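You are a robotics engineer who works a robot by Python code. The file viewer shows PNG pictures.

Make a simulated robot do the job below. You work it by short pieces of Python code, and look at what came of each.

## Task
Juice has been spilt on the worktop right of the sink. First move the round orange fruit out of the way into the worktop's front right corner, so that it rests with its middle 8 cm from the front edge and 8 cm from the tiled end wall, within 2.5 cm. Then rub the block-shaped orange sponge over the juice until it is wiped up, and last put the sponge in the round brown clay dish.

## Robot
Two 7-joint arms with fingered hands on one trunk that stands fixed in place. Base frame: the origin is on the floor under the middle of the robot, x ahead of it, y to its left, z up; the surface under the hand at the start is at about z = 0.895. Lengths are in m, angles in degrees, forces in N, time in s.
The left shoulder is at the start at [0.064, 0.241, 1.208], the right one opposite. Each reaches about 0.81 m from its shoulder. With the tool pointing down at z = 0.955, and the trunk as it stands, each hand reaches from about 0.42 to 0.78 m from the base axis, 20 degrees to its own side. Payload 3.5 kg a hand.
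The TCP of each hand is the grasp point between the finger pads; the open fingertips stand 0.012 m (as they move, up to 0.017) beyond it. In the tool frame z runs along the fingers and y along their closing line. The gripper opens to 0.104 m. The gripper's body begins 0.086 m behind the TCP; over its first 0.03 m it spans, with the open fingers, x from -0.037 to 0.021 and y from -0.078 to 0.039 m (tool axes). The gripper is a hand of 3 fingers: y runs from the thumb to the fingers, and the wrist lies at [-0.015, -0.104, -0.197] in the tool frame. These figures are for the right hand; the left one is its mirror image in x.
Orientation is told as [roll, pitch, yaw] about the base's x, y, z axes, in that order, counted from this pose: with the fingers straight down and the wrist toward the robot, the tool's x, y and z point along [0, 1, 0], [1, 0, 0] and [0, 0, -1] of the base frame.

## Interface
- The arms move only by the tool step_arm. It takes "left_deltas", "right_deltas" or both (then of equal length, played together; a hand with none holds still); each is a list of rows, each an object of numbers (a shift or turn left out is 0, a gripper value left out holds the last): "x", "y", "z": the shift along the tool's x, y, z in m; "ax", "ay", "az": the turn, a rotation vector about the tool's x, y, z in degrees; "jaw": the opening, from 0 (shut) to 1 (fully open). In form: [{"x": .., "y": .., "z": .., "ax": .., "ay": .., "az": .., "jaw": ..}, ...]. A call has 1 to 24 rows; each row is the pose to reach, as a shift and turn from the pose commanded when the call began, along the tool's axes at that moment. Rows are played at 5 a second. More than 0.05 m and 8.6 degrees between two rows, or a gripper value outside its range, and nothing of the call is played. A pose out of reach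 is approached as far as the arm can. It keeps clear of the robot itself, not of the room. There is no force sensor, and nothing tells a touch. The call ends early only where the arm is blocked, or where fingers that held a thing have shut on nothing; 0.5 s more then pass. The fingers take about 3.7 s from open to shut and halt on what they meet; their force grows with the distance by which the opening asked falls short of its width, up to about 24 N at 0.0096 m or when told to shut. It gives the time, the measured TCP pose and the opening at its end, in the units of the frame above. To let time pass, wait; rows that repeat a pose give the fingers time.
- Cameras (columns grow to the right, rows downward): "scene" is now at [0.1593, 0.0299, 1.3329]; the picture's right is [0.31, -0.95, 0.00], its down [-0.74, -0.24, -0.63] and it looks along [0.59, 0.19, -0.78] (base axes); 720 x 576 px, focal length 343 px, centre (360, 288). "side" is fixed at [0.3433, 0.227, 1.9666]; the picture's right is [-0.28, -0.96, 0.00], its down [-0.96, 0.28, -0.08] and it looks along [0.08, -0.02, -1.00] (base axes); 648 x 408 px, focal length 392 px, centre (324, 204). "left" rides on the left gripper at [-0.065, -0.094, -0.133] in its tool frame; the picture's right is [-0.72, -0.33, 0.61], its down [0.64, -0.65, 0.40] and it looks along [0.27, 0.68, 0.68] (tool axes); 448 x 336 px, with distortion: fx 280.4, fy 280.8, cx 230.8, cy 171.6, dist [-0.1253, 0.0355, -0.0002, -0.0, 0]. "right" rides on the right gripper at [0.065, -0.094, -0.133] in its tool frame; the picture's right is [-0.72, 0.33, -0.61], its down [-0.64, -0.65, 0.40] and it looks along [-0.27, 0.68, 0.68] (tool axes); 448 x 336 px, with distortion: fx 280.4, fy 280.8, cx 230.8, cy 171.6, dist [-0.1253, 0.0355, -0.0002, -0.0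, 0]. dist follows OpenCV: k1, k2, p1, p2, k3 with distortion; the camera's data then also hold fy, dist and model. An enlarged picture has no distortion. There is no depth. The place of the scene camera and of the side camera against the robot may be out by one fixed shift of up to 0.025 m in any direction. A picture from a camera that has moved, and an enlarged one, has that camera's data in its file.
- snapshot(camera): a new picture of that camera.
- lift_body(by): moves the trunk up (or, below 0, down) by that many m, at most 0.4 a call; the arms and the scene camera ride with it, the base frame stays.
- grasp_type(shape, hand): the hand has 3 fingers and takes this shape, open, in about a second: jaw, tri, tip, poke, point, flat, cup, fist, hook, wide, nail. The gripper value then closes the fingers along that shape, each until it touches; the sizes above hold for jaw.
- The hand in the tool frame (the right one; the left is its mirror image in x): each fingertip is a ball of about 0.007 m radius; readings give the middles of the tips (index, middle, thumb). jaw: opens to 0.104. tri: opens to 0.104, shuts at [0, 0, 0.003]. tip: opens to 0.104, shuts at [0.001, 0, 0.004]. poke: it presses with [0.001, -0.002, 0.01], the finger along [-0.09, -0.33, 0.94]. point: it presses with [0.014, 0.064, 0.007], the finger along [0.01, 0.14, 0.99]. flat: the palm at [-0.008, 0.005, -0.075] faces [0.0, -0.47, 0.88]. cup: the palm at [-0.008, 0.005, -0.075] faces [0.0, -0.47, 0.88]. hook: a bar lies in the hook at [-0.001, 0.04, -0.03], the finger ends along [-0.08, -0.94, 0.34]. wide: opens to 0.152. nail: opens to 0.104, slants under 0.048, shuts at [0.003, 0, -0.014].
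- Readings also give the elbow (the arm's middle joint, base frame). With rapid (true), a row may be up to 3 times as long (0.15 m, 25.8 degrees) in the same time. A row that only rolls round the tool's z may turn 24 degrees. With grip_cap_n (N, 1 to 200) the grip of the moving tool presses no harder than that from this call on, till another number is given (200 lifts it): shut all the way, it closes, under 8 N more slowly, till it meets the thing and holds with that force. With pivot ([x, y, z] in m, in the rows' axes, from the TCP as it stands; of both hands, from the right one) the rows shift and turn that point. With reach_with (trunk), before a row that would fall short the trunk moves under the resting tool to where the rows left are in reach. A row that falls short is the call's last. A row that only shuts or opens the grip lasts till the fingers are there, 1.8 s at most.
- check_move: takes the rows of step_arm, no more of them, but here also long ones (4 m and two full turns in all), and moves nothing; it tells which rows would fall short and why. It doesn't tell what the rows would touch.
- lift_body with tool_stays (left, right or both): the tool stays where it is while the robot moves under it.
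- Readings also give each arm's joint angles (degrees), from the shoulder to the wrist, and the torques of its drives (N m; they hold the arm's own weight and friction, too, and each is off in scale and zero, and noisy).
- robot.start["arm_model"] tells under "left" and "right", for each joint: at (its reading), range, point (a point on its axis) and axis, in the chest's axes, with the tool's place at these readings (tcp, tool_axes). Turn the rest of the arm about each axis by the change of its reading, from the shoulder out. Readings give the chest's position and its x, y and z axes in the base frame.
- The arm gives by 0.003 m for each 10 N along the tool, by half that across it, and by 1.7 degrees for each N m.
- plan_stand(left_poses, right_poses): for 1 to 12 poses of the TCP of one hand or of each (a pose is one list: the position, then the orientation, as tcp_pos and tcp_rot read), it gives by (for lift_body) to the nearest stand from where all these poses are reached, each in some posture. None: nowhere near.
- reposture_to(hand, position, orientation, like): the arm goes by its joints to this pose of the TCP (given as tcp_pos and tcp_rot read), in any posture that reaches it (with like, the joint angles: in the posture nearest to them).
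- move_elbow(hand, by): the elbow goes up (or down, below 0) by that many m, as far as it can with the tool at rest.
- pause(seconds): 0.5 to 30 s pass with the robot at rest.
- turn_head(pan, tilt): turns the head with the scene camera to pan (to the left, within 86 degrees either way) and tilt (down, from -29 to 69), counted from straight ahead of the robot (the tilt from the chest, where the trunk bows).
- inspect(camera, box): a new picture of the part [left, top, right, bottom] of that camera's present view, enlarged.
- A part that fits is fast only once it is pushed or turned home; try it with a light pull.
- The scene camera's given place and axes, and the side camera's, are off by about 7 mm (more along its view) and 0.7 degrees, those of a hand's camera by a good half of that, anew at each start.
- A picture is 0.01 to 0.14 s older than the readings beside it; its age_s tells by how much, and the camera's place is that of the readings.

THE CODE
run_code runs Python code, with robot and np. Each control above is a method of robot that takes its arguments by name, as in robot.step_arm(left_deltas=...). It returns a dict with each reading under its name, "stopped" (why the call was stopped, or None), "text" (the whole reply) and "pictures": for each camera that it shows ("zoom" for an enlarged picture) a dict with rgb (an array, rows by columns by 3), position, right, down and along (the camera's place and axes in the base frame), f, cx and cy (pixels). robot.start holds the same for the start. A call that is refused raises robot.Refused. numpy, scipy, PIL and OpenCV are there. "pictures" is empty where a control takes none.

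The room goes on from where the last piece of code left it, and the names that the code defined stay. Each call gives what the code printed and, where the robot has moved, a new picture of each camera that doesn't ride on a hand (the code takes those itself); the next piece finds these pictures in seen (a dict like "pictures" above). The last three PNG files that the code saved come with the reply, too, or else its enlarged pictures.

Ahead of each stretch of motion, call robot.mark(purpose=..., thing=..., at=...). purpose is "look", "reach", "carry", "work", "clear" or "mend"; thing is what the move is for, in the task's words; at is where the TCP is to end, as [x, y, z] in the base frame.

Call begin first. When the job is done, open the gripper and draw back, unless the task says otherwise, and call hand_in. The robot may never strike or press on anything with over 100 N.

Request:
begin()

```text
The code runs in /workdir/runs/start0.
time: 0.0
left_tcp_pos: [0.3268, 0.4646, 1.1542]
left_tcp_rot: [-0.1, 0.0, 0.1]
left_grip_width: 0.1036
left_shape: jaw
left_fingertips: [[-0.0059, 0.0583, 0.0037], [0.0109, 0.0597, 0.0036], [0.0, -0.0594, 0.002]]
left_joint angles: [1.1, 69.0, 58.8, 124.9, 85.0, -109.8, 17.5]
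left_joint torques: [2.57, 12.35, 5.17, 0.1, -0.05, 0.62, 0.01]
left_elbow: [0.0722, 0.533, 1.1215]
right_tcp_pos: [0.5227, 0.0046, 1.1303]
right_tcp_rot: [-0.1, 0.0, 0.1]
right_grip_width: 0.1033
right_shape: jaw
right_fingertips: [[0.0053, 0.0581, 0.0026], [-0.011, 0.0586, 0.004], [-0.0002, -0.0589, 0.0019]]
right_joint angles: [104.4, 11.8, -76.1, 93.9, -118.8, 98.2, -103.6]
right_joint torques: [18.52, -1.38, 6.86, -1.28, -0.67, -0.17, 0.01]
right_elbow: [0.3642, -0.2741, 1.255]
trunk travel left (down, up): [-0.304, 0.45]
chest position: [0.0447, -0.0003, 1.2109]
chest axes: [[0.9923, 0.0002, -0.1238], [-0.0002, 1.0, 0.0], [0.1238, 0.0, 0.9923]]
head pan, tilt: [18.0, 51.3]
at 0 s; pictures: scene, side
```

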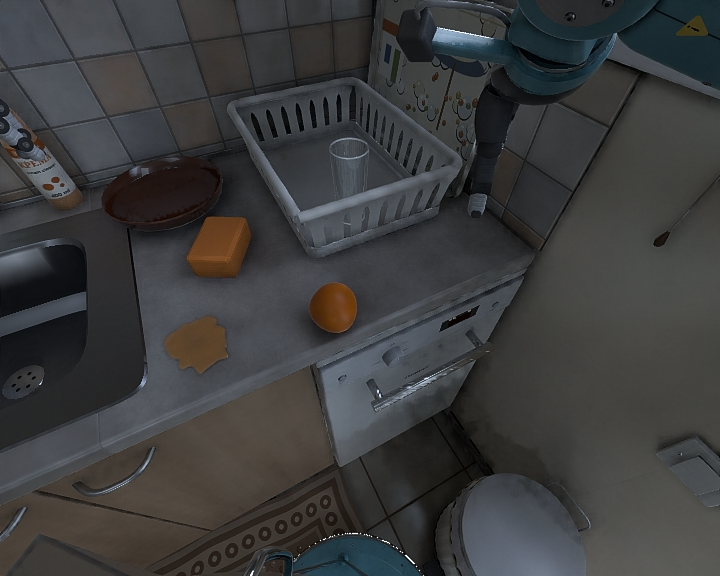

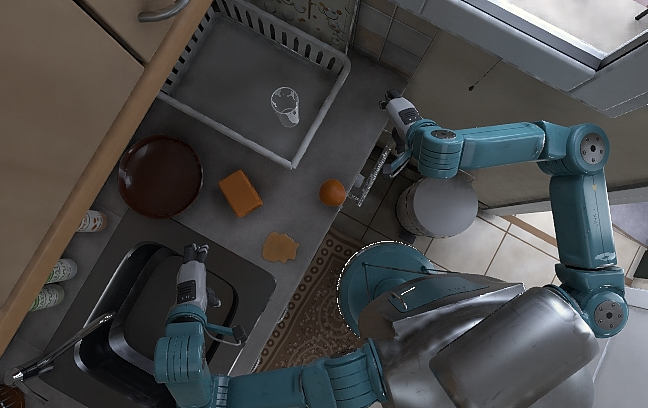

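```python
import numpy as np, json
from PIL import Image
s=robot.start
for k,v in s.items():
    if k not in('pictures','text'): print(k,v)
for c,p in s['pictures'].items():
    print(c,{k:(v if k!='rgb' else v.shape) for k,v in p.items()})
def save(p,name,gain=1.0,scale=1):
    a=np.clip((p['rgb'].astype(float)/255)**(1/gain)*255,0,255).astype(np.uint8)
    im=Image.fromarray(a)
    if scale!=1: im=im.resize((im.width*scale,im.height*scale),Image.LANCZOS)
    im.save(name)
save(s['pictures']['scene'],'a.png',1.4,2)
save(s['pictures']['side'],'b.png',1.4,2)
r=robot.snapshot(camera='right'); print(r['pictures'].keys()); pr0=r['pictures']['right']
r=robot.snapshot(camera='left'); pl0=r['pictures']['left']
Image.fromarray(np.hstack([pl0['rgb'],pr0['rgb']])).resize((1792,672)).save('c.png')
```

```text
stopped None
time 0.0
left_tcp_pos [0.3268, 0.4646, 1.1542]
left_tcp_rot [-0.1, 0.0, 0.1]
left_grip_width 0.1036
left_shape jaw
left_fingertips [[-0.0059, 0.0583, 0.0037], [0.0109, 0.0597, 0.0036], [0.0, -0.0594, 0.002]]
left_joint angles [1.1, 69.0, 58.8, 124.9, 85.0, -109.8, 17.5]
left_joint torques [2.57, 12.35, 5.17, 0.1, -0.05, 0.62, 0.01]
left_elbow [0.0722, 0.533, 1.1215]
right_tcp_pos [0.5227, 0.0046, 1.1303]
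right_tcp_rot [-0.1, 0.0, 0.1]
right_grip_width 0.1033
right_shape jaw
right_fingertips [[0.0053, 0.0581, 0.0026], [-0.011, 0.0586, 0.004], [-0.0002, -0.0589, 0.0019]]
right_joint angles [104.4, 11.8, -76.1, 93.9, -118.8, 98.2, -103.6]
right_joint torques [18.52, -1.38, 6.86, -1.28, -0.67, -0.17, 0.01]
right_elbow [0.3642, -0.2741, 1.255]
trunk travel left (down, up) [-0.304, 0.45]
chest position [0.0447, -0.0003, 1.2109]
chest axes [[0.9923, 0.0002, -0.1238], [-0.0002, 1.0, 0.0], [0.1238, 0.0, 0.9923]]
head pan, tilt [18.0, 51.3]
arm_model {'left': {'at': [1.09, 69.05, 58.83, 124.89, 84.97, -109.82, 17.52], 'range': [[-66.0, 170.0], [-23.0, 147.0], [-147.0, 147.0], [2.0, 144.0], [-164.0, 164.0], [-115.0, 115.0], [-172.0, 172.0]], 'point': [[0.02, 0.1735, 0.0], [0.02, 0.2405, 0.0], [0.0206, 0.325, -0.0324], [0.0365, 0.531, -0.0846], [0.0813, 0.5328, -0.0024], [0.1585, 0.4792, 0.1619], [0.1968, 0.4792, 0.1224]], 'axis': [[0.0, -1.0, 0.0], [0.9998, 0.0, 0.019], [-0.0068, -0.9339, 0.3575], [0.8647, -0.1851, -0.467], [-0.4082, 0.2831, -0.8679], [-0.2159, -0.9537, -0.2096], [-0.696, -0.0002, 0.718]], 'slides': [False, False, False, False, False, False, False], 'tcp': [0.2866, 0.4641, -0.0209], 'tool_axes': [[-0.0003, 1.0, 0.0], [0.9923, 0.0002, 0.1237], [0.1237, 0.0001, -0.9923]]}, 'right': {'at': [104.38, 11.84, -76.11, 93.93, -118.79, 98.19, -103.62], 'range': [[-66.0, 170.0], [-23.0, 147.0], [-147.0, 147.0], [2.0, 144.0], [-164.0, 164.0], [-115.0, 115.0], [-172.0, 172.0]], 'point': [[0.02, -0.1735, 0.0], [0.02, -0.2405, 0.0], [0.1058, -0.2591, 0.022], [0.3098, -0.2751, 0.0814], [0.3433, -0.1934, 0.1125], [0.3561, -0.0113, 0.1626], [0.3944, -0.0113, 0.1231]], 'axis': [[0.0, -1.0, 0.0], [0.2483, 0.0, -0.9687], [0.9481, -0.2051, 0.243], [-0.2887, -0.2349, 0.9281], [0.068, 0.962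, 0.2646], [-0.6978, 0.2354, -0.6765], [0.696, 0.0001, -0.718]], 'slides': [False, False, False, False, False, False, False], 'tcp': [0.4842, 0.0038, -0.0202], 'tool_axes': [[-0.0002, 1.0, 0.0], [0.9923, 0.0002, 0.1238], [0.1238, 0.0, -0.9923]]}}
scene {'position': array([0.1593, 0.0299, 1.3329]), 'right': array([ 0.3095, -0.9509,  0.    ]), 'down': array([-0.7421, -0.2416, -0.6253]), 'along': array([ 0.5946,  0.1935, -0.7804]), 'f': 342.6, 'cx': 360.0, 'cy': 288.0, 'age_s': 0.038, 'rgb': (576, 720, 3)}
right {'position': array([0.4283, 0.0688, 1.2631]), 'right': array([ 0.3268, -0.7194,  0.6128]), 'down': array([-0.6527, -0.6408, -0.4042]), 'along': array([ 0.6835, -0.2679, -0.679 ]), 'f': 280.4, 'cx': 230.8, 'cy': 171.6, 'fy': 280.8, 'dist': array([-0.1253,  0.0355, -0.0002, -0.    ,  0.    ]), 'model': 'radial', 'age_s': 0.036, 'rgb': (336, 448, 3)}
left {'position': array([0.231 , 0.3995, 1.288 ]), 'right': array([-0.3265, -0.7198, -0.6125]), 'down': array([-0.6534,  0.6401, -0.404 ]), 'along': array([ 0.6829,  0.2683, -0.6794]), 'f': 280.4, 'cx': 230.8, 'cy': 171.6, 'fy': 280.8, 'dist': array([-0.1253,  0.0355, -0.0002, -0.    ,  0.    ]), 'model': 'radial', 'age_s': 0.042, 'rgb': (336, 448, 3)}
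side {'position': array([0.3433, 0.227 , 1.9666]), 'right': array([-0.2793, -0.9602,  0.    ]), 'down': array([-0.9571,  0.2784, -0.0809]), 'along': array([ 0.0777, -0.0226, -0.9967]), 'f': 392.3, 'cx': 324.0, 'cy': 204.0, 'age_s': 0.066, 'rgb': (408, 648, 3)}
dict_keys(['right'])
at 0 s; pictures: a.png, b.png, c.png
```

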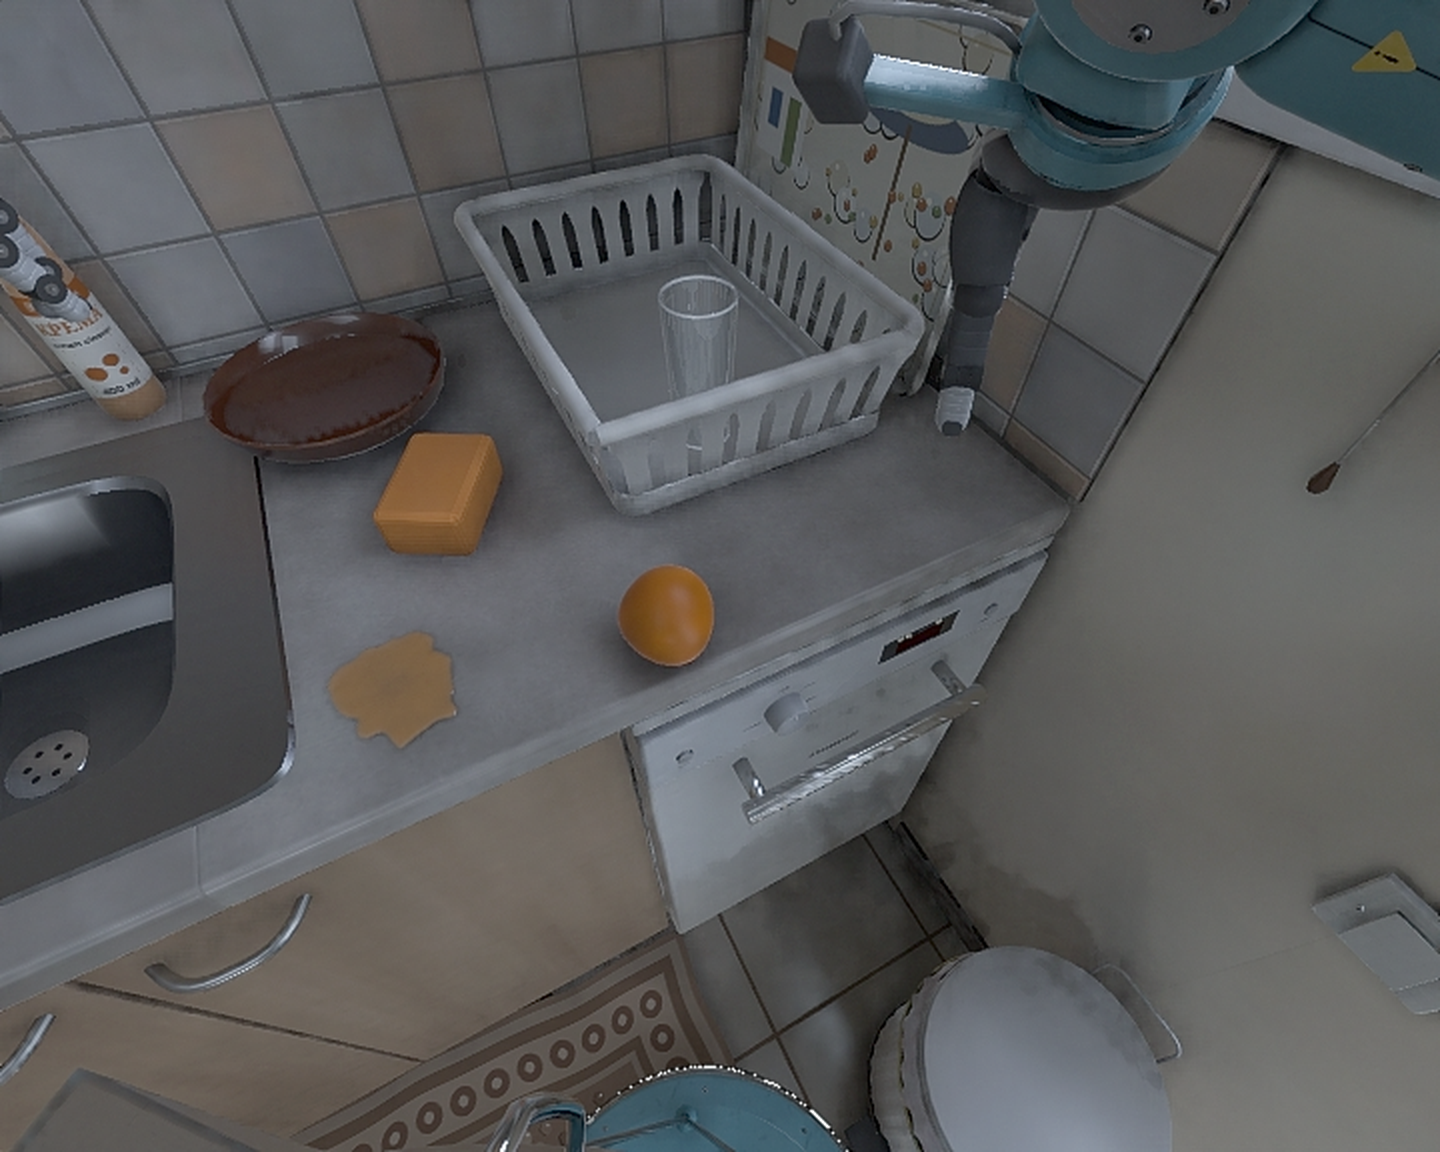

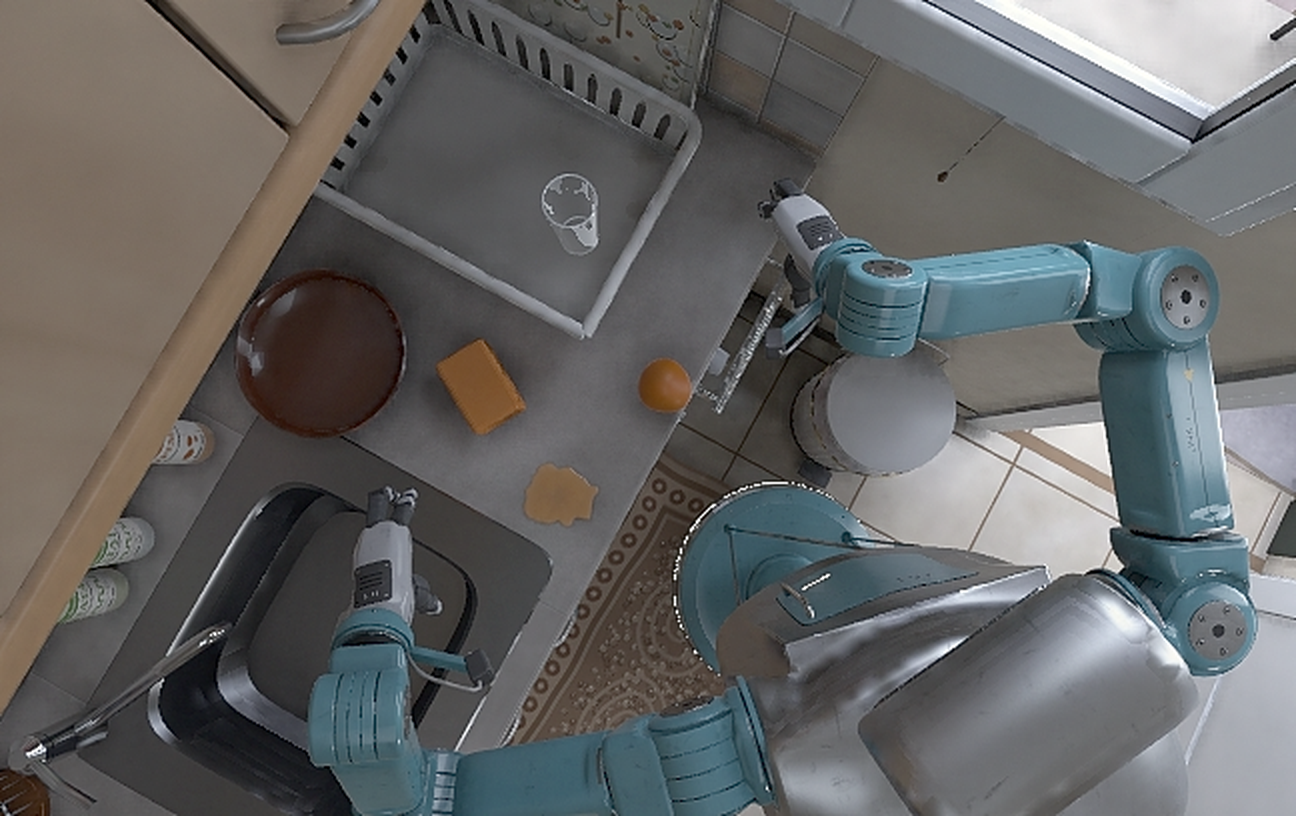

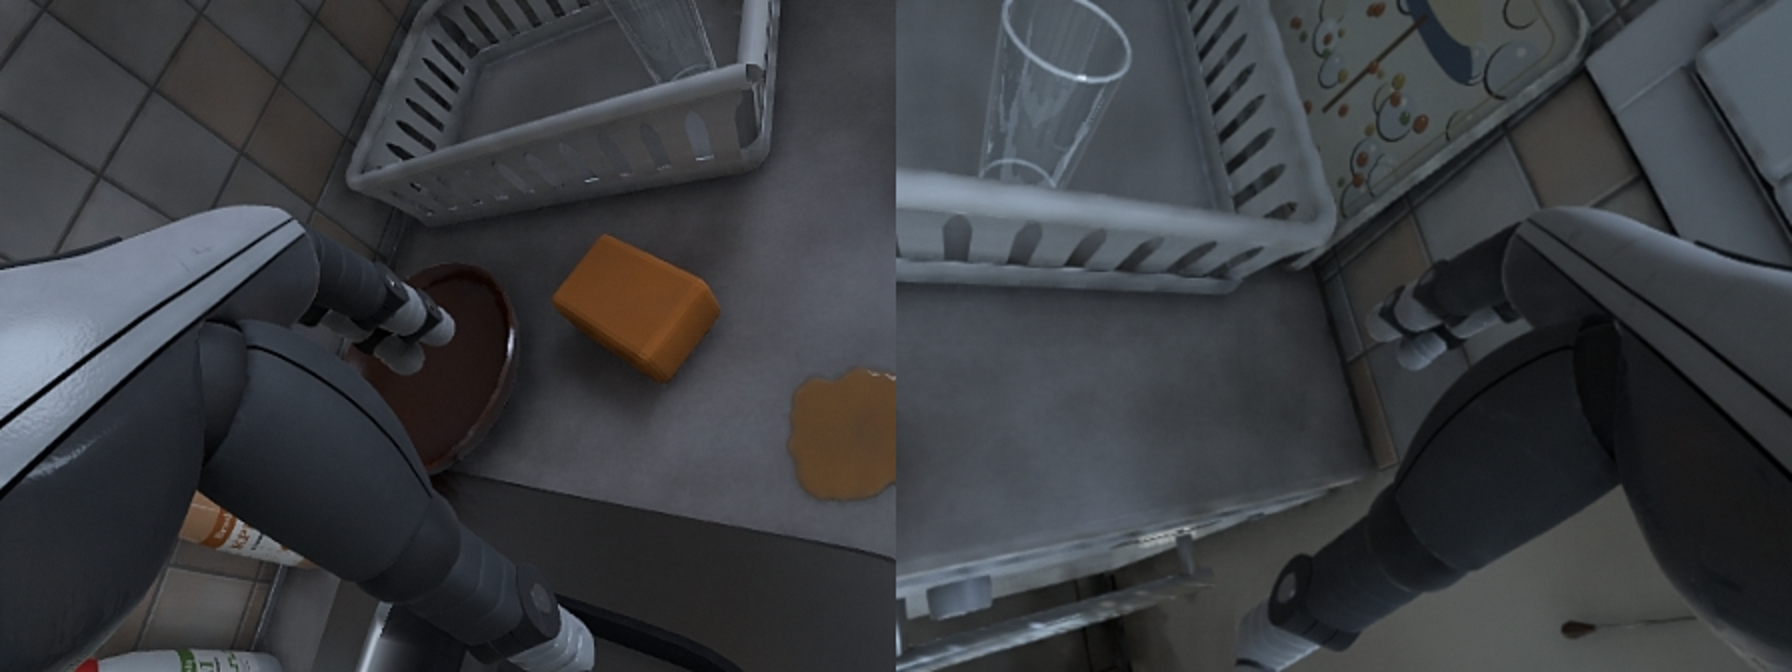

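```python
import cv2
from scipy.spatial.transform import Rotation as Rot
P0=s['pictures']
def ray(p,u,v):
    if 'dist' in p and p['dist'] is not None:
        K=np.array([[p['f'],0,p['cx']],[0,p.get('fy',p['f']),p['cy']],[0,0,1]])
        x,y=cv2.undistortPoints(np.array([[[u,v]]],float),K,np.array(p['dist'],float))[0,0]
    else:
        x,y=(u-p['cx'])/p['f'],(v-p['cy'])/p['f']
    d=np.array(p['along'])+x*np.array(p['right'])+y*np.array(p['down'])
    return np.array(p['position']),d/np.linalg.norm(d)
def onz(p,u,v,z=0.895):
    o,d=ray(p,u,v); return o+d*(z-o[2])/d[2]
def proj(p,X):
    d=np.array(X)-p['position']; x,y,z=d@p['right'],d@p['down'],d@p['along']
    x/=z;y/=z
    if 'dist' in p and p['dist'] is not None:
        k1,k2,p1,p2,k3=p['dist']; r2=x*x+y*y; k=1+k1*r2+k2*r2*r2
        x,y=x*k+2*p1*x*y+p2*(r2+2*x*x),y*k+p1*(r2+2*y*y)+2*p2*x*y
    return np.array([p['cx']+p['f']*x,p['cy']+p.get('fy',p['f'])*y])
def tri(*obs):
    A=np.zeros((3,3));b=np.zeros(3);L=[]
    for p,u,v in obs:
        o,d=ray(p,u,v);M=np.eye(3)-np.outer(d,d);A+=M;b+=M@o;L.append((M,o))
    X=np.linalg.solve(A,b); return X,[round(float(np.linalg.norm(M@(X-o))),4) for M,o in L]
def zoom(cam,box,name=None,gain=1.5):
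    p=robot.inspect(camera=cam,box=box)['pictures']['zoom']
    if name: save(p,name,gain)
    print(cam,box,p['rgb'].shape,p['f'],p['cx'],p['cy'])
    return p
np.set_printoptions(precision=4,suppress=True)
z1=zoom('scene',[400,150,580,330],'a.png')
z2=zoom('side',[320,20,440,140],'b.png')
z3=zoom('right',[130,80,330,290],'c.png')
```

```text
scene [400, 150, 580, 330] (576, 720, 3) 1096.4 -56.0 441.6
side [320, 20, 440, 140] (408, 648, 3) 1333.8 133.6 625.6
right [130, 80, 330, 290] (333, 448, 3) 429.7 225.3 144.3
at 0 s; pictures: a.png, b.png, c.png
```

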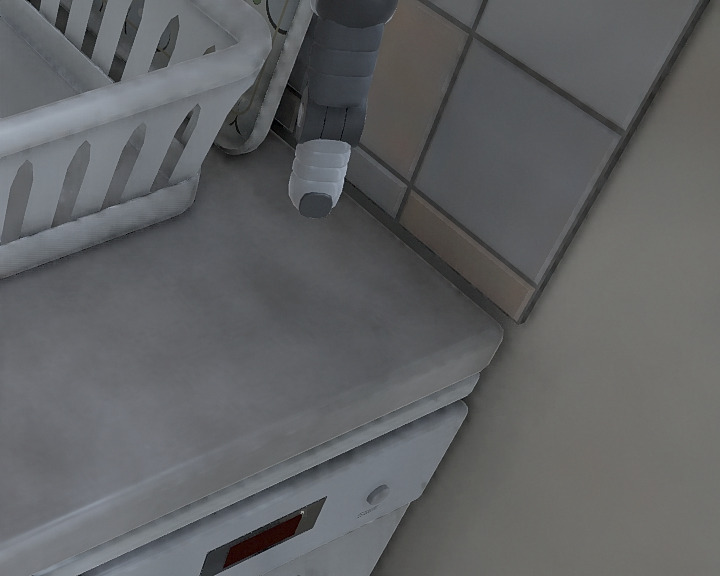

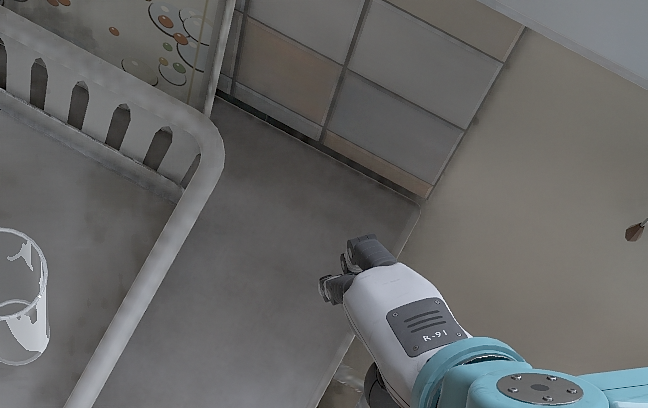

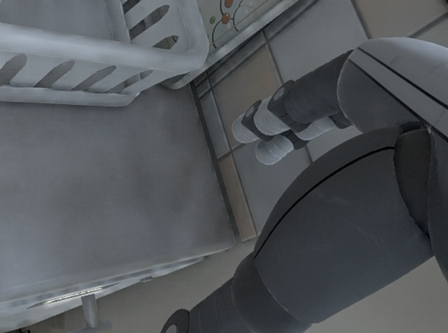

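```python
z4=zoom('scene',[150,200,370,390],'a.png')
z5=zoom('side',[200,150,360,270],'b.png')
z6=zoom('left',[260,100,448,260],None); save(z6,'c.png',1.5,2)
```

```text
scene [150, 200, 370, 390] (576, 720, 3) 1038.7 663.2 266.8
side [200, 150, 360, 270] (408, 648, 3) 1333.8 473.6 183.6
left [260, 100, 448, 260] (333, 448, 3) 538.4 -30.7 148.5
at 0 s; pictures: a.png, b.png, c.png
```

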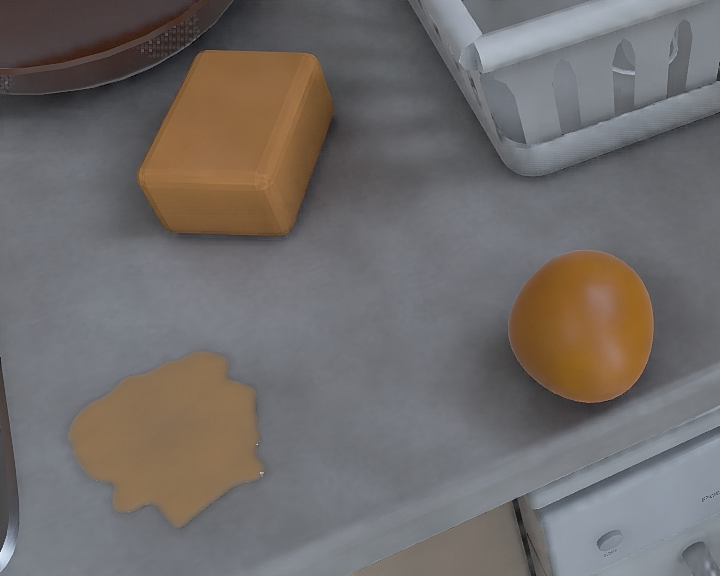

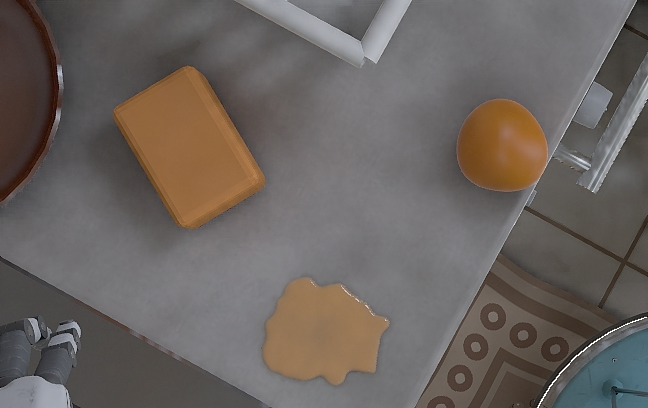

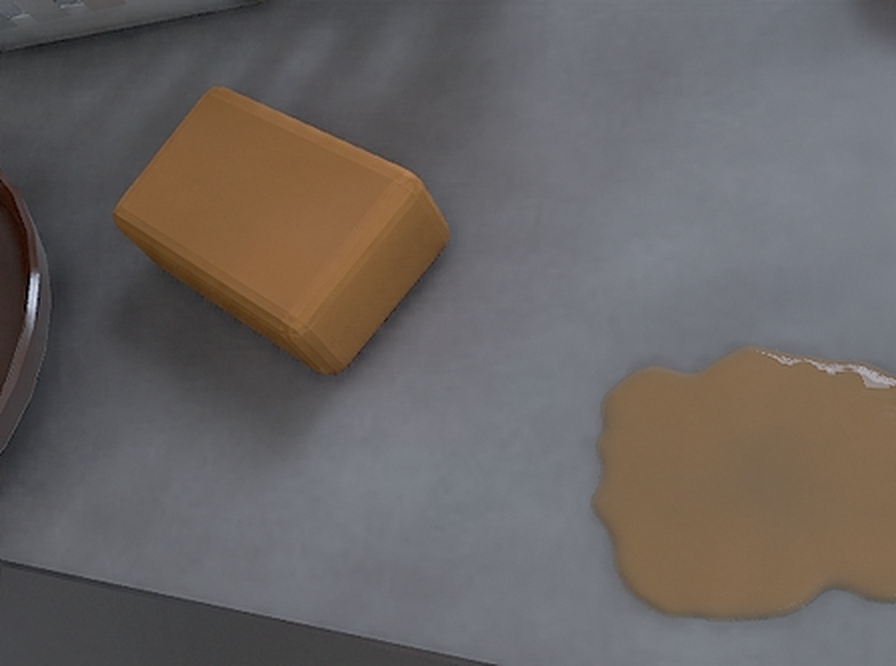

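```python
def T(name,*obs):
    X,e=tri(*obs); print(name,X,e,[onz(p,u,v)[:2] for p,u,v in obs])
    return X
T('juice tipA',(z4,263,474),(z5,389,321))
T('juice tipB',(z4,179,527),(z5,375,372))
T('juice tipC',(z4,122,512),(z5,335,384))
T('juice notch',(z4,227,376),(z5,320,286),(z6,692/2,374/2))
T('juice notch2',(z4,113,485),(z5,320,376),(z6,832/2,589/2))
T('sp far-left top',(z4,203,52),(z5,112,109),(z6,112/2,215/2))
T('sp far-right top',(z4,313,55),(z5,188,66),(z6,218/2,87/2))
T('sp near-right top',(z4,264,182),(z5,255,184),(z6,412/2,180/2))
T('sp near-left top',(z4,140,178),(z5,182,224),(z6,297/2,329/2))
T('sp near-right bot',(z4,288,235),(z5,265,184),(z6,449/2,238/2))
T('sp near-left bot',(z4,169,232),(z5,191,229),(z6,335/2,376/2))
T('fruit',(z4,582,326),(z5,502,145))
T('corner',(z1,503,330),(z2,421,208),(z3,237,243))
T('tile corner',(z1,521,322),(z2,428,199),(z3,241,241))
T('tile X',(z1,412,186),(z2,324,128),(z3,231,151))
T('tile X2',(z1,473,33),(z2,344,67))
T('tile Xb',(z1,398,220),(z2,319,141),(z3,218,159))
T('basket corner',(z4,474,57),(z5,365,60),(pl0,752/2,70/2))
for h in('left','right'):
    tcp=np.array(s[h+'_tcp_pos'])
    for t in s[h+'_fingertips']:
        X=tcp+np.array([t[1],t[0],-t[2]])
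        print(h,X,proj(P0['scene'],X),proj(P0['side'],X),proj(z1,X),proj(z2,X),proj(z5,X),proj(z3,X),proj(pl0,X)*2)
```

```text
juice tipA [0.3375 0.3033 0.8462] [0.0028, 0.0028] [array([0.3177, 0.2774]), array([0.3399, 0.2984])]
juice tipB [0.2993 0.3263 0.8477] [0.0037, 0.0037] [array([0.2829, 0.2992]), array([0.3041, 0.3202])]
juice tipC [0.2987 0.3614 0.8431] [0.0038, 0.0038] [array([0.2811, 0.3281]), array([0.3039, 0.3534])]
juice notch [0.3772 0.3387 0.8743] [0.0077, 0.0093, 0.0082] [array([0.3594, 0.3236]), array([0.3822, 0.3438]), array([0.372, 0.334])]
juice notch2 [0.306  0.3581 0.8714] [0.0073, 0.0105, 0.0084] [array([0.2913, 0.3404]), array([0.3133, 0.3632]), array([0.3021, 0.3524])]
sp far-left top [0.5595 0.4565 0.9186] [0.0085, 0.0055, 0.0085] [array([0.5702, 0.477 ]), array([0.5668, 0.4669]), array([0.5887, 0.454 ])]
sp far-right top [0.5736 0.387  0.9229] [0.0083, 0.0079, 0.0092] [array([0.5896, 0.4077]), array([0.5836, 0.3986]), array([0.6064, 0.3771])]
sp near-right top [0.4703 0.3598 0.9233] [0.008, 0.0085, 0.0092] [array([0.4813, 0.3773]), array([0.4757, 0.372 ]), array([0.4961, 0.3484])]
sp near-left top [0.4548 0.4263 0.9189] [0.0081, 0.0068, 0.0084] [array([0.4618, 0.4474]), array([0.461 , 0.4369]), array([0.4745, 0.4205])]
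sp near-right bot [0.4725 0.3599 0.8746] [0.0074, 0.0076, 0.0082] [array([0.4501, 0.343 ]), array([0.4735, 0.3642]), array([0.4649, 0.3547])]
sp near-left bot [0.4549 0.429  0.8719] [0.0077, 0.0069, 0.0086] [array([0.4316, 0.407 ]), array([0.4551, 0.4311]), array([0.4475, 0.4206])]
fruit [0.4521 0.171  0.8803] [0.0002, 0.0002] [array([0.4427, 0.1662]), array([0.4505, 0.1719])]
corner [ 0.6999 -0.1415  0.8733] [0.0065, 0.0116, 0.0127] [array([ 0.6651, -0.1331]), array([ 0.6932, -0.1223]), array([ 0.6927, -0.1431])]
tile corner [ 0.7059 -0.1483  0.8748] [0.0059, 0.0109, 0.0097] [array([ 0.6748, -0.1426]), array([ 0.6989, -0.1302]), array([ 0.6984, -0.1471])]
tile X [ 0.7804 -0.0746  0.9009] [0.0057, 0.0106, 0.0107] [array([ 0.7801, -0.0778]), array([ 0.7811, -0.0652]), array([ 0.7967, -0.0874])]
tile X2 [ 0.7811 -0.0714  0.9978] [0.0057, 0.0057] [array([ 0.9757, -0.1103]), array([ 0.8269, -0.0965])]
tile Xb [ 0.7828 -0.0752  0.8718] [0.0055, 0.0107, 0.011] [array([ 0.7437, -0.0715]), array([ 0.7716, -0.058 ]), array([ 0.7715, -0.0765])]
basket corner [0.5232 0.2471 1.    ] [0.0095, 0.0102, 0.01] [array([0.62  , 0.3081]), array([0.5482, 0.2593]), array([0.6402, 0.1761])]
left [0.3851 0.4587 1.1505] [ 38.0922 138.3088] [210.793  247.7646] [-1086.1802   -37.4468] [-251.2981  774.3974] [ 88.7019 332.3974] [2941.3679 1459.9945] [438.8472 324.2404]
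left [0.3865 0.4755 1.1506] [ 26.9934 135.0953] [202.7495 249.3948] [-1121.6988   -47.7309] [-278.6457  779.9402] [ 61.3543 337.9402] [2862.2141 1464.6399] [407.3064 349.7116]
left [0.2674 0.4646 1.1522] [-89.7217 202.4677] [222.576  304.3125] [-1495.2143   167.8767] [-211.2365  966.6574] [128.7635 524.6574] [1462.9539  461.2362] [559.6244 635.4392]
right [0.5808 0.0099 1.1277] [485.8545 136.7347] [388.8708 103.6374] [346.7638 -42.4843] [354.1573 284.3723] [ 694.1573 -157.6277] [244.0259 129.9767] [1118.8245 -685.7429]
right [ 0.5813 -0.0064  1.1263] [499.6409 139.8328] [395.8002 101.6141] [390.8834 -32.5696] [377.717  277.4933] [ 717.717  -164.5067] [265.3226 151.4475] [1200.7139 -789.2694]
right [0.4638 0.0044 1.1284] [480.9214 194.1793] [407.1313 153.456 ] [330.9767 141.3518] [416.2423 453.7528] [756.2423  11.7528] [145.7654 378.7102] [ 2899.6626 -2373.5769]
at 0 s; pictures: none, as the robot has not moved
```

```python
z7=zoom('side',[360,75,440,165],'a.png',1.7)
z8=zoom('side',[165,235,245,320],'b.png',1.7)
z9=zoom('scene',[0,85,110,200],'c.png',1.7)
for h in('left','right'):
    tcp=np.array(s[h+'_tcp_pos'])
    for t in s[h+'_fingertips']:
        X=tcp+np.array([t[1],t[0],-t[2]])
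        print(h,X,proj(z7,X),proj(z8,X),proj(z9,X),proj(pr0,X)*2+[896,0])
```

```text
side [360, 75, 440, 165] (408, 648, 3) 1778.4 -20.5 584.8
side [165, 235, 245, 320] (408, 648, 3) 1883.0 895.2 -148.8
scene [0, 85, 110, 200] (576, 720, 3) 1716.1 1803.1 1016.8
left [0.3851 0.4587 1.1505] [-533.6975  783.1965] [351.8178  61.2655] [190.6481 266.9895] [289187.4631 139964.6483]
left [0.3865 0.4755 1.1506] [-570.1609  790.5869] [313.2097  69.0906] [135.0539 250.8927] [255507.6641 127775.9483]
left [0.2674 0.4646 1.1522] [-480.282  1039.5432] [408.375  332.6898] [-449.5776  588.3646] [5664.2346 1446.6157]
right [0.5808 0.0099 1.1277] [273.5764 129.8297] [1206.5731 -630.5303] [2433.5114  259.1048] [1382.0302  324.4866]
right [ 0.5813 -0.0064  1.1263] [304.9893 120.6578] [1239.8336 -640.2417] [2502.5679  274.6233] [1409.7745  352.5299]
right [0.4638 0.0044 1.1284] [356.3564 355.6705] [1294.2219 -391.4062] [2408.8011  546.8474] [1257.7326  637.919 ]
at 0 s; pictures: a.png, b.png, c.png
```

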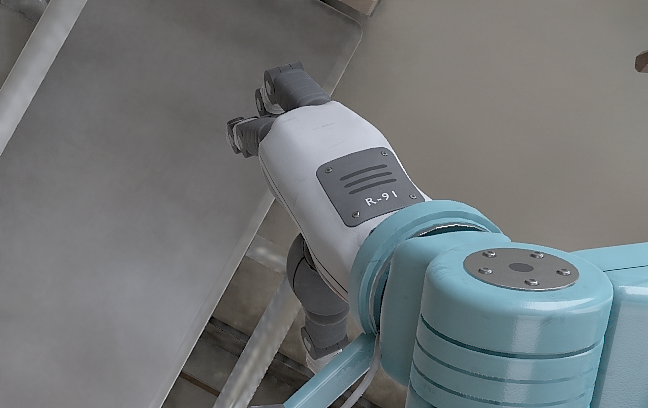

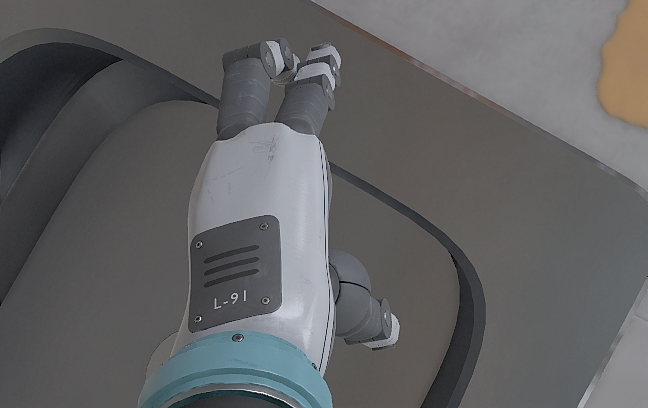

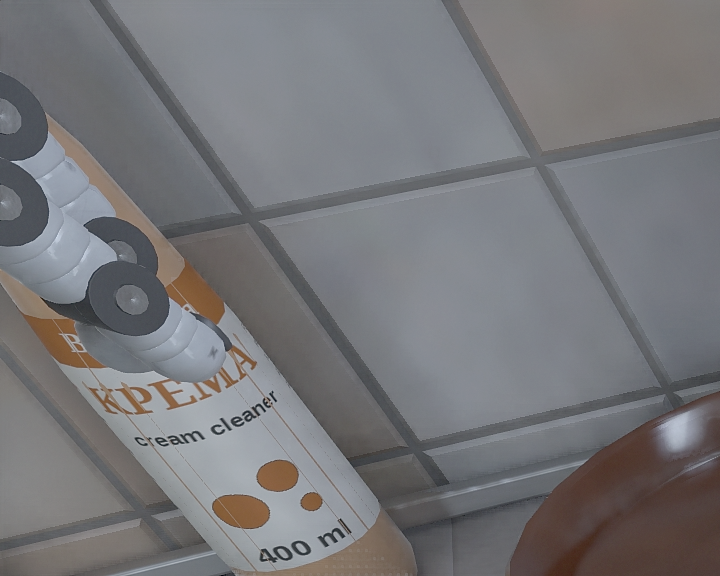

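```python
from scipy.optimize import least_squares
def tag(p,c): p['cam']=c; return p
for p in (z1,z4,z9,P0['scene']): tag(p,'scene')
for p in (z2,z5,z7,z8,P0['side']): tag(p,'side')
for p in (z3,pr0): tag(p,'right')
for p in (z6,pl0): tag(p,'left')
cams=['scene','side','left','right']
def corr(p,par):
    # par: shift (camera axes) and rotvec (camera axes)
    R=np.stack([p['right'],p['down'],p['along']],1)
    R2=R@Rot.from_rotvec(par[3:6]).as_matrix()
    q=dict(p); q['position']=np.array(p['position'])+R@par[:3]; q['right'],q['down'],q['along']=R2.T
    return q
pts={
'jA':(1,[(z4,263,474),(z5,389,321)]),
'jB':(1,[(z4,179,527),(z5,375,372)]),
'jC':(1,[(z4,122,512),(z5,335,384)]),
'jn':(1,[(z4,227,376),(z5,320,286),(z6,692/2,374/2)]),
'jn2':(1,[(z4,113,485),(z5,320,376),(z6,832/2,589/2)]),
'sflt':(0,[(z4,203,52),(z5,112,109),(z6,112/2,215/2)]),
'sfrt':(0,[(z4,313,55),(z5,188,66),(z6,218/2,87/2)]),
'snrt':(0,[(z4,264,182),(z5,255,184),(z6,412/2,180/2)]),
'snlt':(0,[(z4,140,178),(z5,182,224),(z6,297/2,329/2)]),
'snrb':(0,[(z4,288,235),(z5,265,184),(z6,449/2,238/2)]),
'snlb':(0,[(z4,169,232),(z5,191,229),(z6,335/2,376/2)]),
'fruit':(0,[(z4,582,326),(z5,502,145)]),
'corner':(0,[(z1,503,330),(z2,421,208),(z3,237,243)]),
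'tilec':(0,[(z1,521,322),(z2,428,199),(z3,241,241)]),
'tileX':(0,[(z1,412,186),(z2,324,128),(z3,231,151)]),
'tileX2':(0,[(z1,473,33),(z2,344,67)]),
'tileXb':(0,[(z1,398,220),(z2,319,141),(z3,218,159)]),
'bask':(0,[(z4,474,57),(z5,365,60),(pl0,752/2,70/2)]),
}
def tipw(h,i,st=s):
    t=st[h+'_fingertips'][i]; return np.array(st[h+'_tcp_pos'])+np.array([t[1],t[0],-t[2]])
known=[(tipw('left',0),z9,195,345),(tipw('left',0),z8,322,62),(tipw('left',0),pl0,216,162.5),
(tipw('left',1),z8,285,70),(tipw('left',1),pl0,201.5,177),(tipw('left',2),z8,382,332),(tipw('left',2),pl0,282,322),
(tipw('right',2),z1,316,195),(tipw('right',2),pr0,183,324),(tipw('right',0),z3,245,130),(tipw('right',1),z3,268,152)]
names=list(pts)
X0=np.array([tri(*pts[n][1])[0] for n in names])
def res(x,shared=True):
    par=x[:24].reshape(4,6); zt=x[24]; sh=x[25:28]; X=x[28:].reshape(-1,3); r=[]
    for i,c in enumerate(cams):
        if i<2:
            p=P0[c];R=np.stack([p['right'],p['down'],p['along']],1)
            if shared: r+=list((par[i,:3]-R.T@sh)/np.array([.004,.004,.007]))
            else: r+=list(par[i,:3]/0.013)
            r+=list(par[i,3:]/np.radians(.45))
        else: r+=list(par[i,:3]/.0025)+list(par[i,3:]/np.radians(.25))
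    r+=list(sh/0.013); r.append((zt-.895)/.01)
    def e(Xw,p,u,v,sg):
        q=corr(p,par[cams.index(p['cam'])]); d=np.linalg.norm(Xw-q['position'])
        return list((proj(q,Xw)-[u,v])/p['f']*d/sg)
    for n,Xw in zip(names,X):
        if pts[n][0]: r.append((Xw[2]-zt)/.0007)
        for p,u,v in pts[n][1]: r+=e(Xw,p,u,v,0.0015)
    for Xw,p,u,v in known: r+=e(Xw,p,u,v,0.002)
    return np.array(r)
for shared in (False,True):
    sol=least_squares(res,np.r_[np.zeros(24),.895,np.zeros(3),X0.ravel()],args=(shared,),x_scale=0.01)
    x=sol.x; print('cost',sol.cost,'zt',x[24],'sh',x[25:28])
    C=np.linalg.inv(sol.jac.T@sol.jac); print('sd zt',C[24,24]**.5)
    PAR=dict(zip(cams,x[:24].reshape(4,6)))
    for c in cams: print(c,PAR[c][:3],np.degrees(PAR[c][3:]))
    XW=dict(zip(names,x[28:].reshape(-1,3)))
    for n in names: print(n,XW[n])
```

```text
cost 15.196533180666156 zt 0.891605554003426 sh [-0.  0.  0.]
sd zt 0.002641686982595607
scene [ 0.004  -0.0151 -0.0031] [ 0.0838 -0.0608 -0.1211]
side [ 0.0113 -0.0048 -0.007 ] [-0.333   0.1831  0.03  ]
left [ 0.0007 -0.001   0.0022] [ 0.1936 -0.0326 -0.1258]
right [-0.0008 -0.0007  0.0009] [-0.0607 -0.0852  0.0419]
jA [0.3338 0.2857 0.8916]
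jB [0.2977 0.3079 0.8916]
jC [0.2968 0.3399 0.8914]
jn [0.3763 0.3322 0.8918]
jn2 [0.3062 0.3508 0.8916]
sflt [0.5529 0.4462 0.9373]
sfrt [0.5679 0.3789 0.9398]
snrt [0.4671 0.3525 0.9402]
snlt [0.4504 0.4167 0.9389]
snrb [0.4688 0.3525 0.8938]
snlb [0.4505 0.4189 0.8937]
fruit [0.4418 0.16   0.9258]
corner [ 0.687  -0.1365  0.8999]
tilec [ 0.6927 -0.1433  0.9017]
tileX [ 0.7638 -0.0721  0.9271]
tileX2 [ 0.7638 -0.0715  1.0275]
tileXb [ 0.7651 -0.0723  0.9004]
bask [0.5211 0.2418 1.0119]
cost 16.483192618131866 zt 0.8916506214045482 sh [ 0.0068 -0.0054  0.0109]
sd zt 0.0026123535539206
scene [ 0.0053 -0.0143 -0.0034] [ 0.1316 -0.1551 -0.1393]
side [ 0.0072 -0.0079 -0.008 ] [-0.4987  0.4354 -0.0765]
left [ 0.0007 -0.0011  0.0019] [ 0.1769  0.0133 -0.1486]
right [-0.0008 -0.0007  0.0009] [-0.0536 -0.0743  0.0366]
jA [0.3334 0.2851 0.8917]
jB [0.2973 0.3073 0.8917]
jC [0.2963 0.3392 0.8914]
jn [0.3759 0.3317 0.8918]
jn2 [0.3058 0.3503 0.8916]
sflt [0.5522 0.4458 0.9377]
sfrt [0.5675 0.3785 0.94  ]
snrt [0.4668 0.3522 0.9402]
snlt [0.45   0.4163 0.939 ]
snrb [0.4684 0.352  0.894 ]
snlb [0.4499 0.4184 0.8941]
fruit [0.4419 0.1595 0.9255]
corner [ 0.6878 -0.1371  0.8991]
tilec [ 0.6936 -0.144   0.9008]
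tileX [ 0.7645 -0.0724  0.9265]
tileX2 [ 0.7651 -0.0718  1.0267]
tileXb [ 0.7657 -0.0726  0.8999]
bask [0.5212 0.2415 1.0118]
at 0 s; pictures: none, as the robot has not moved
```

```python
ZT=0.893
def cc(p,c=None): return corr(p,PAR[c or p['cam']])
# front edge silhouettes in the side camera (looks almost straight down on the edge)
E=[onz(cc(z5),u,v,0.885) for u,v in [(636,0),(555,152),(497,260),(415,408)]]+[onz(cc(z7),u,v,0.885) for u,v in[(361,40),(331,93),(274,200),(161,408)]]+[onz(cc(z8),578,408,.885)]
E=np.array(E); print(E)
E=E[:-1]
m=E.mean(0); U,S,Vt=np.linalg.svd(E[:,:2]-m[:2]); ed=Vt[0]*np.sign(Vt[0][0]); en=np.array([-ed[1],ed[0]])
print('dir',ed,np.degrees(np.arctan2(ed[1],ed[0])),'n',en,(E[:,:2]@en))
for n in names: print(n,XW[n][:2]@ed,XW[n][:2]@en,XW[n][2])
def rect(p,a0,a1,b0,b1,z=ZT,res=0.001):
    A,B=np.meshgrid(np.arange(a0,a1,res),np.arange(b1,b0,-res))
    X=np.stack([A*ed[0]+B*en[0],A*ed[1]+B*en[1],np.full_like(A,z)],-1)
    uv=proj(p,X.reshape(-1,3)).reshape(2,*A.shape).astype(np.float32)
    im=cv2.remap(p['rgb'],uv[0]-.5,uv[1]-.5,cv2.INTER_CUBIC)
    return np.clip((im/255.)**(1/1.5)*255,0,255).astype(np.uint8)
zs=tag(zoom('side',[100,40,430,290]),'side')
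def grid(im,a0,a1,b0,b1,res=0.001,st=0.05):
    im=im.copy()
    for a in np.arange(np.ceil(a0/st)*st,a1,st):
        u=int(round((a-a0)/res)); im[::4,u]=[0,255,255]; cv2.putText(im,'%.2f'%a,(u+2,12),0,.4,(255,255,0))
    for b in np.arange(np.ceil(b0/st+1e-6)*st,b1,st):
        v=int(round((b1-b)/res)); im[v,::4]=[0,255,255]; cv2.putText(im,'%.2f'%b,(2,v-2),0,.4,(255,255,0))
    return im
bx=(-0.2,0.7,0.3,0.95)
Image.fromarray(grid(rect(cc(zs),*bx),*bx)).save('a.png')
Image.fromarray(grid(rect(cc(P0['scene']),*bx),*bx)).save('b.png')
Image.fromarray(grid(rect(cc(pr0),*bx),*bx)).save('c.png')
```

```text
[[ 0.5308  0.0163  0.885 ]
 [ 0.4282  0.1166  0.885 ]
 [ 0.3564  0.1871  0.885 ]
 [ 0.26    0.2843  0.885 ]
 [ 0.6853 -0.1385  0.885 ]
 [ 0.6579 -0.1104  0.885 ]
 [ 0.6022 -0.056   0.885 ]
 [ 0.496   0.0494  0.885 ]
 [ 0.1675  0.4493  0.885 ]]
dir [ 0.7101 -0.7041] -44.76086095437827 n [0.7041 0.7101] [0.3854 0.3843 0.3838 0.385  0.3842 0.3849 0.3843 0.3843]
jA 0.03603668286150851 0.43719708418817976 0.8916716445524567
jB -0.005266343961092788 0.42749274926427083 0.8916921135884883
jC -0.02844404187353961 0.44951394126095984 0.8914379856893948
jn 0.03334472771152114 0.5002697031641418 0.8918021932257741
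jn2 -0.029482113505258062 0.46404086449846954 0.8916327580115095
sflt 0.07822787666442371 0.7053721535663183 0.9376633431552385
sfrt 0.13639548946467123 0.6683779386216104 0.940041140336135
snrt 0.08347409368521942 0.578791746982337 0.9402171725465966
snlt 0.026401402721373358 0.6124465849566996 0.9390323883741257
snrb 0.08469427157837073 0.5797557256666476 0.8939728374378735
snlb 0.02480541098358574 0.613900004497472 0.894085081525616
fruit 0.2014383184697169 0.42438160255853935 0.9254856885001195
corner 0.5849166810557437 0.3869955398827234 0.8990612855119129
tilec 0.5938914999326702 0.38616828299659356 0.9008049082410287
tileX 0.593817727751854 0.4869129880839207 0.9264924404752833
tileX2 0.5938225447046737 0.4877568813507588 1.0266649085315538
tileXb 0.594777834225663 0.48758700840157315 0.8998733053832831
bask 0.200024744158386 0.5385017433723694 1.0117592352761937
side [100, 40, 430, 290] (408, 648, 3) 640.2 420.3 267.6
at 0 s; pictures: a.png, b.png, c.png
```

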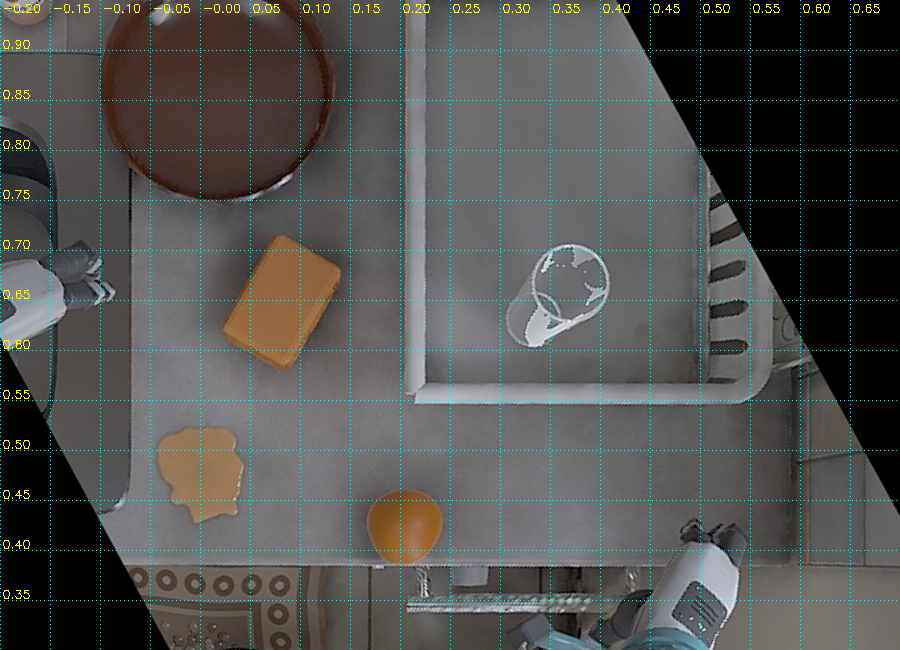

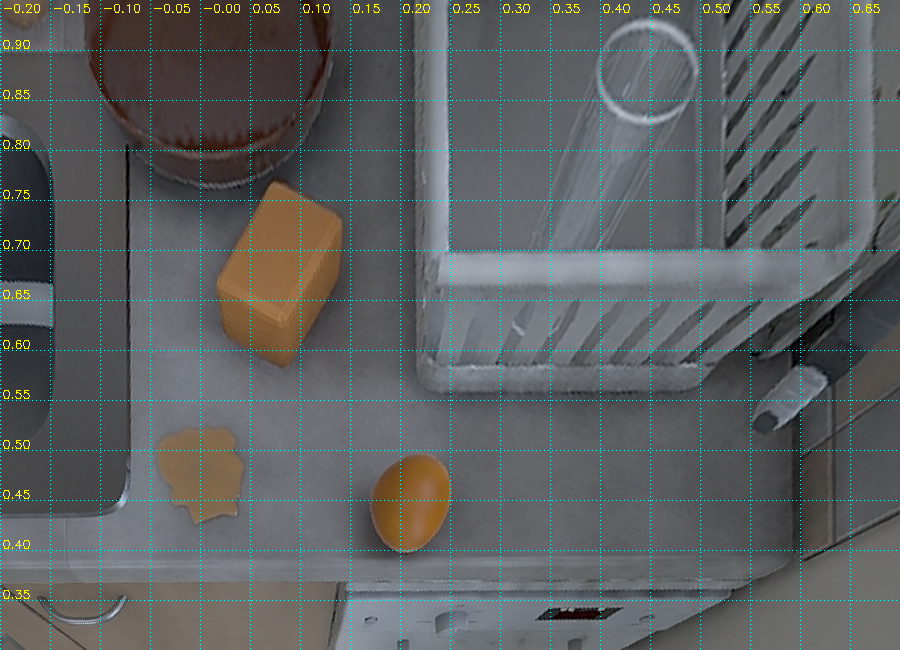

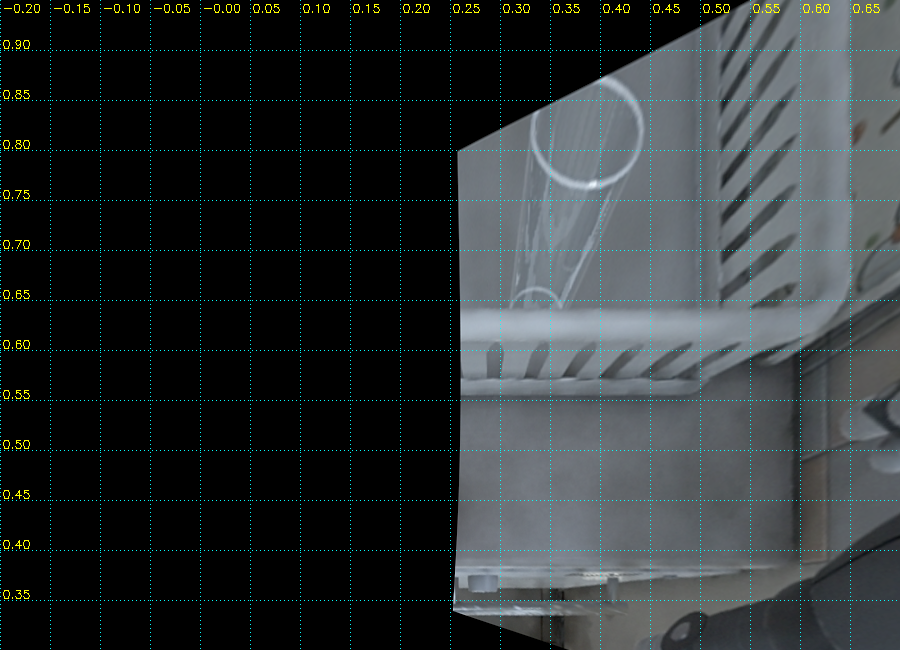

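```python
zf1=tag(zoom('side',[300,160,368,228],'a.png'),'side')
zf2=tag(zoom('scene',[285,260,381,356],'b.png'),'scene')
zw=tag(zoom('side',[340,0,648,200],'c.png'),'side')
def W(a,b,z): return np.array([a*ed[0]+b*en[0],a*ed[1]+b*en[1],z])
def AB(X): return np.array([X[0]*ed[0]+X[1]*ed[1],X[0]*en[0]+X[1]*en[1],X[2]])
TG=W(0.594-0.08,0.3845+0.08,0.927); print(TG)
def orange(p,smin=110):
    h=cv2.cvtColor(p['rgb'],cv2.COLOR_RGB2HSV)
    return ((h[...,0]>5)&(h[...,0]<25)&(h[...,1]>smin)&(h[...,2]>35)).astype(np.uint8)
for p in(zf1,zf2):
    cs,_=cv2.findContours(orange(p,90),cv2.RETR_EXTERNAL,cv2.CHAIN_APPROX_NONE); c=cv2.convexHull(max(cs,key=cv2.contourArea))[:,0]+.5
    M=cv2.moments(c.astype(np.float32)); p['c']=(M['m10']/M['m00'],M['m01']/M['m00']); p['cont']=c
    print(p['c'],2*np.sqrt(M['m00']/np.pi)/p['f']*np.linalg.norm(cc(p)['position']-XW['fruit']))
F,e=tri((cc(zf1),*zf1['c']),(cc(zf2),*zf2['c'])); print(F,e)
Cn=np.array([onz(cc(zf1),u,v,F[2]) for u,v in zf1['cont']])
for y in range(-30,91,15):
    d=np.array([np.cos(np.radians(y)),np.sin(np.radians(y)),0]); t=(Cn-F)@d; n=np.array([-d[1],d[0],0])
    print(y,round(t.min(),4),round(t.max(),4),round(np.ptp(t),4),round((Cn[t.argmin()]-F)@n,4),round((Cn[t.argmax()]-F)@n,4))
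for y in (0,15,30,45):
    print(y,robot.plan_stand(right_poses=[[*F,0,0,y],[*TG,0,0,5],[TG[0],TG[1],1.05,0,0,5]])['text'])
```

```text
side [300, 160, 368, 228] (408, 648, 3) 2353.8 264.0 264.0
scene [285, 260, 381, 356] (576, 720, 3) 2055.8 522.0 168.0
side [340, 0, 648, 200] (408, 648, 3) 800.3 -13.0 416.2
[ 0.692  -0.0321  0.927 ]
(314.234283232526, 199.38583677990547) 0.0731753986433453
(364.7223820682427, 286.6869926536746) 0.07365735651693692
[0.4408 0.1591 0.9259] [0.0004, 0.0004]
-30 -0.0358 0.0377 0.0735 0.0011 0.002
-15 -0.0359 0.0381 0.074 -0.0035 0.0047
0 -0.0373 0.0382 0.0755 -0.0048 -0.0012
15 -0.0379 0.0373 0.0752 -0.0029 -0.0046
30 -0.0385 0.0366 0.0751 -0.0035 -0.0055
45 -0.0385 0.0358 0.0743 0.0008 -0.0014
60 -0.0371 0.0359 0.0731 0.0093 0.0046
75 -0.0357 0.0366 0.0722 0.0015 0.0055
90 -0.0349 0.0374 0.0723 0.003 0.0046
0 by: -0.2
15 by: -0.2
30 by: -0.2
45 by: -0.2
at 0 s; pictures: scene, side, a.png, b.png, c.png
```

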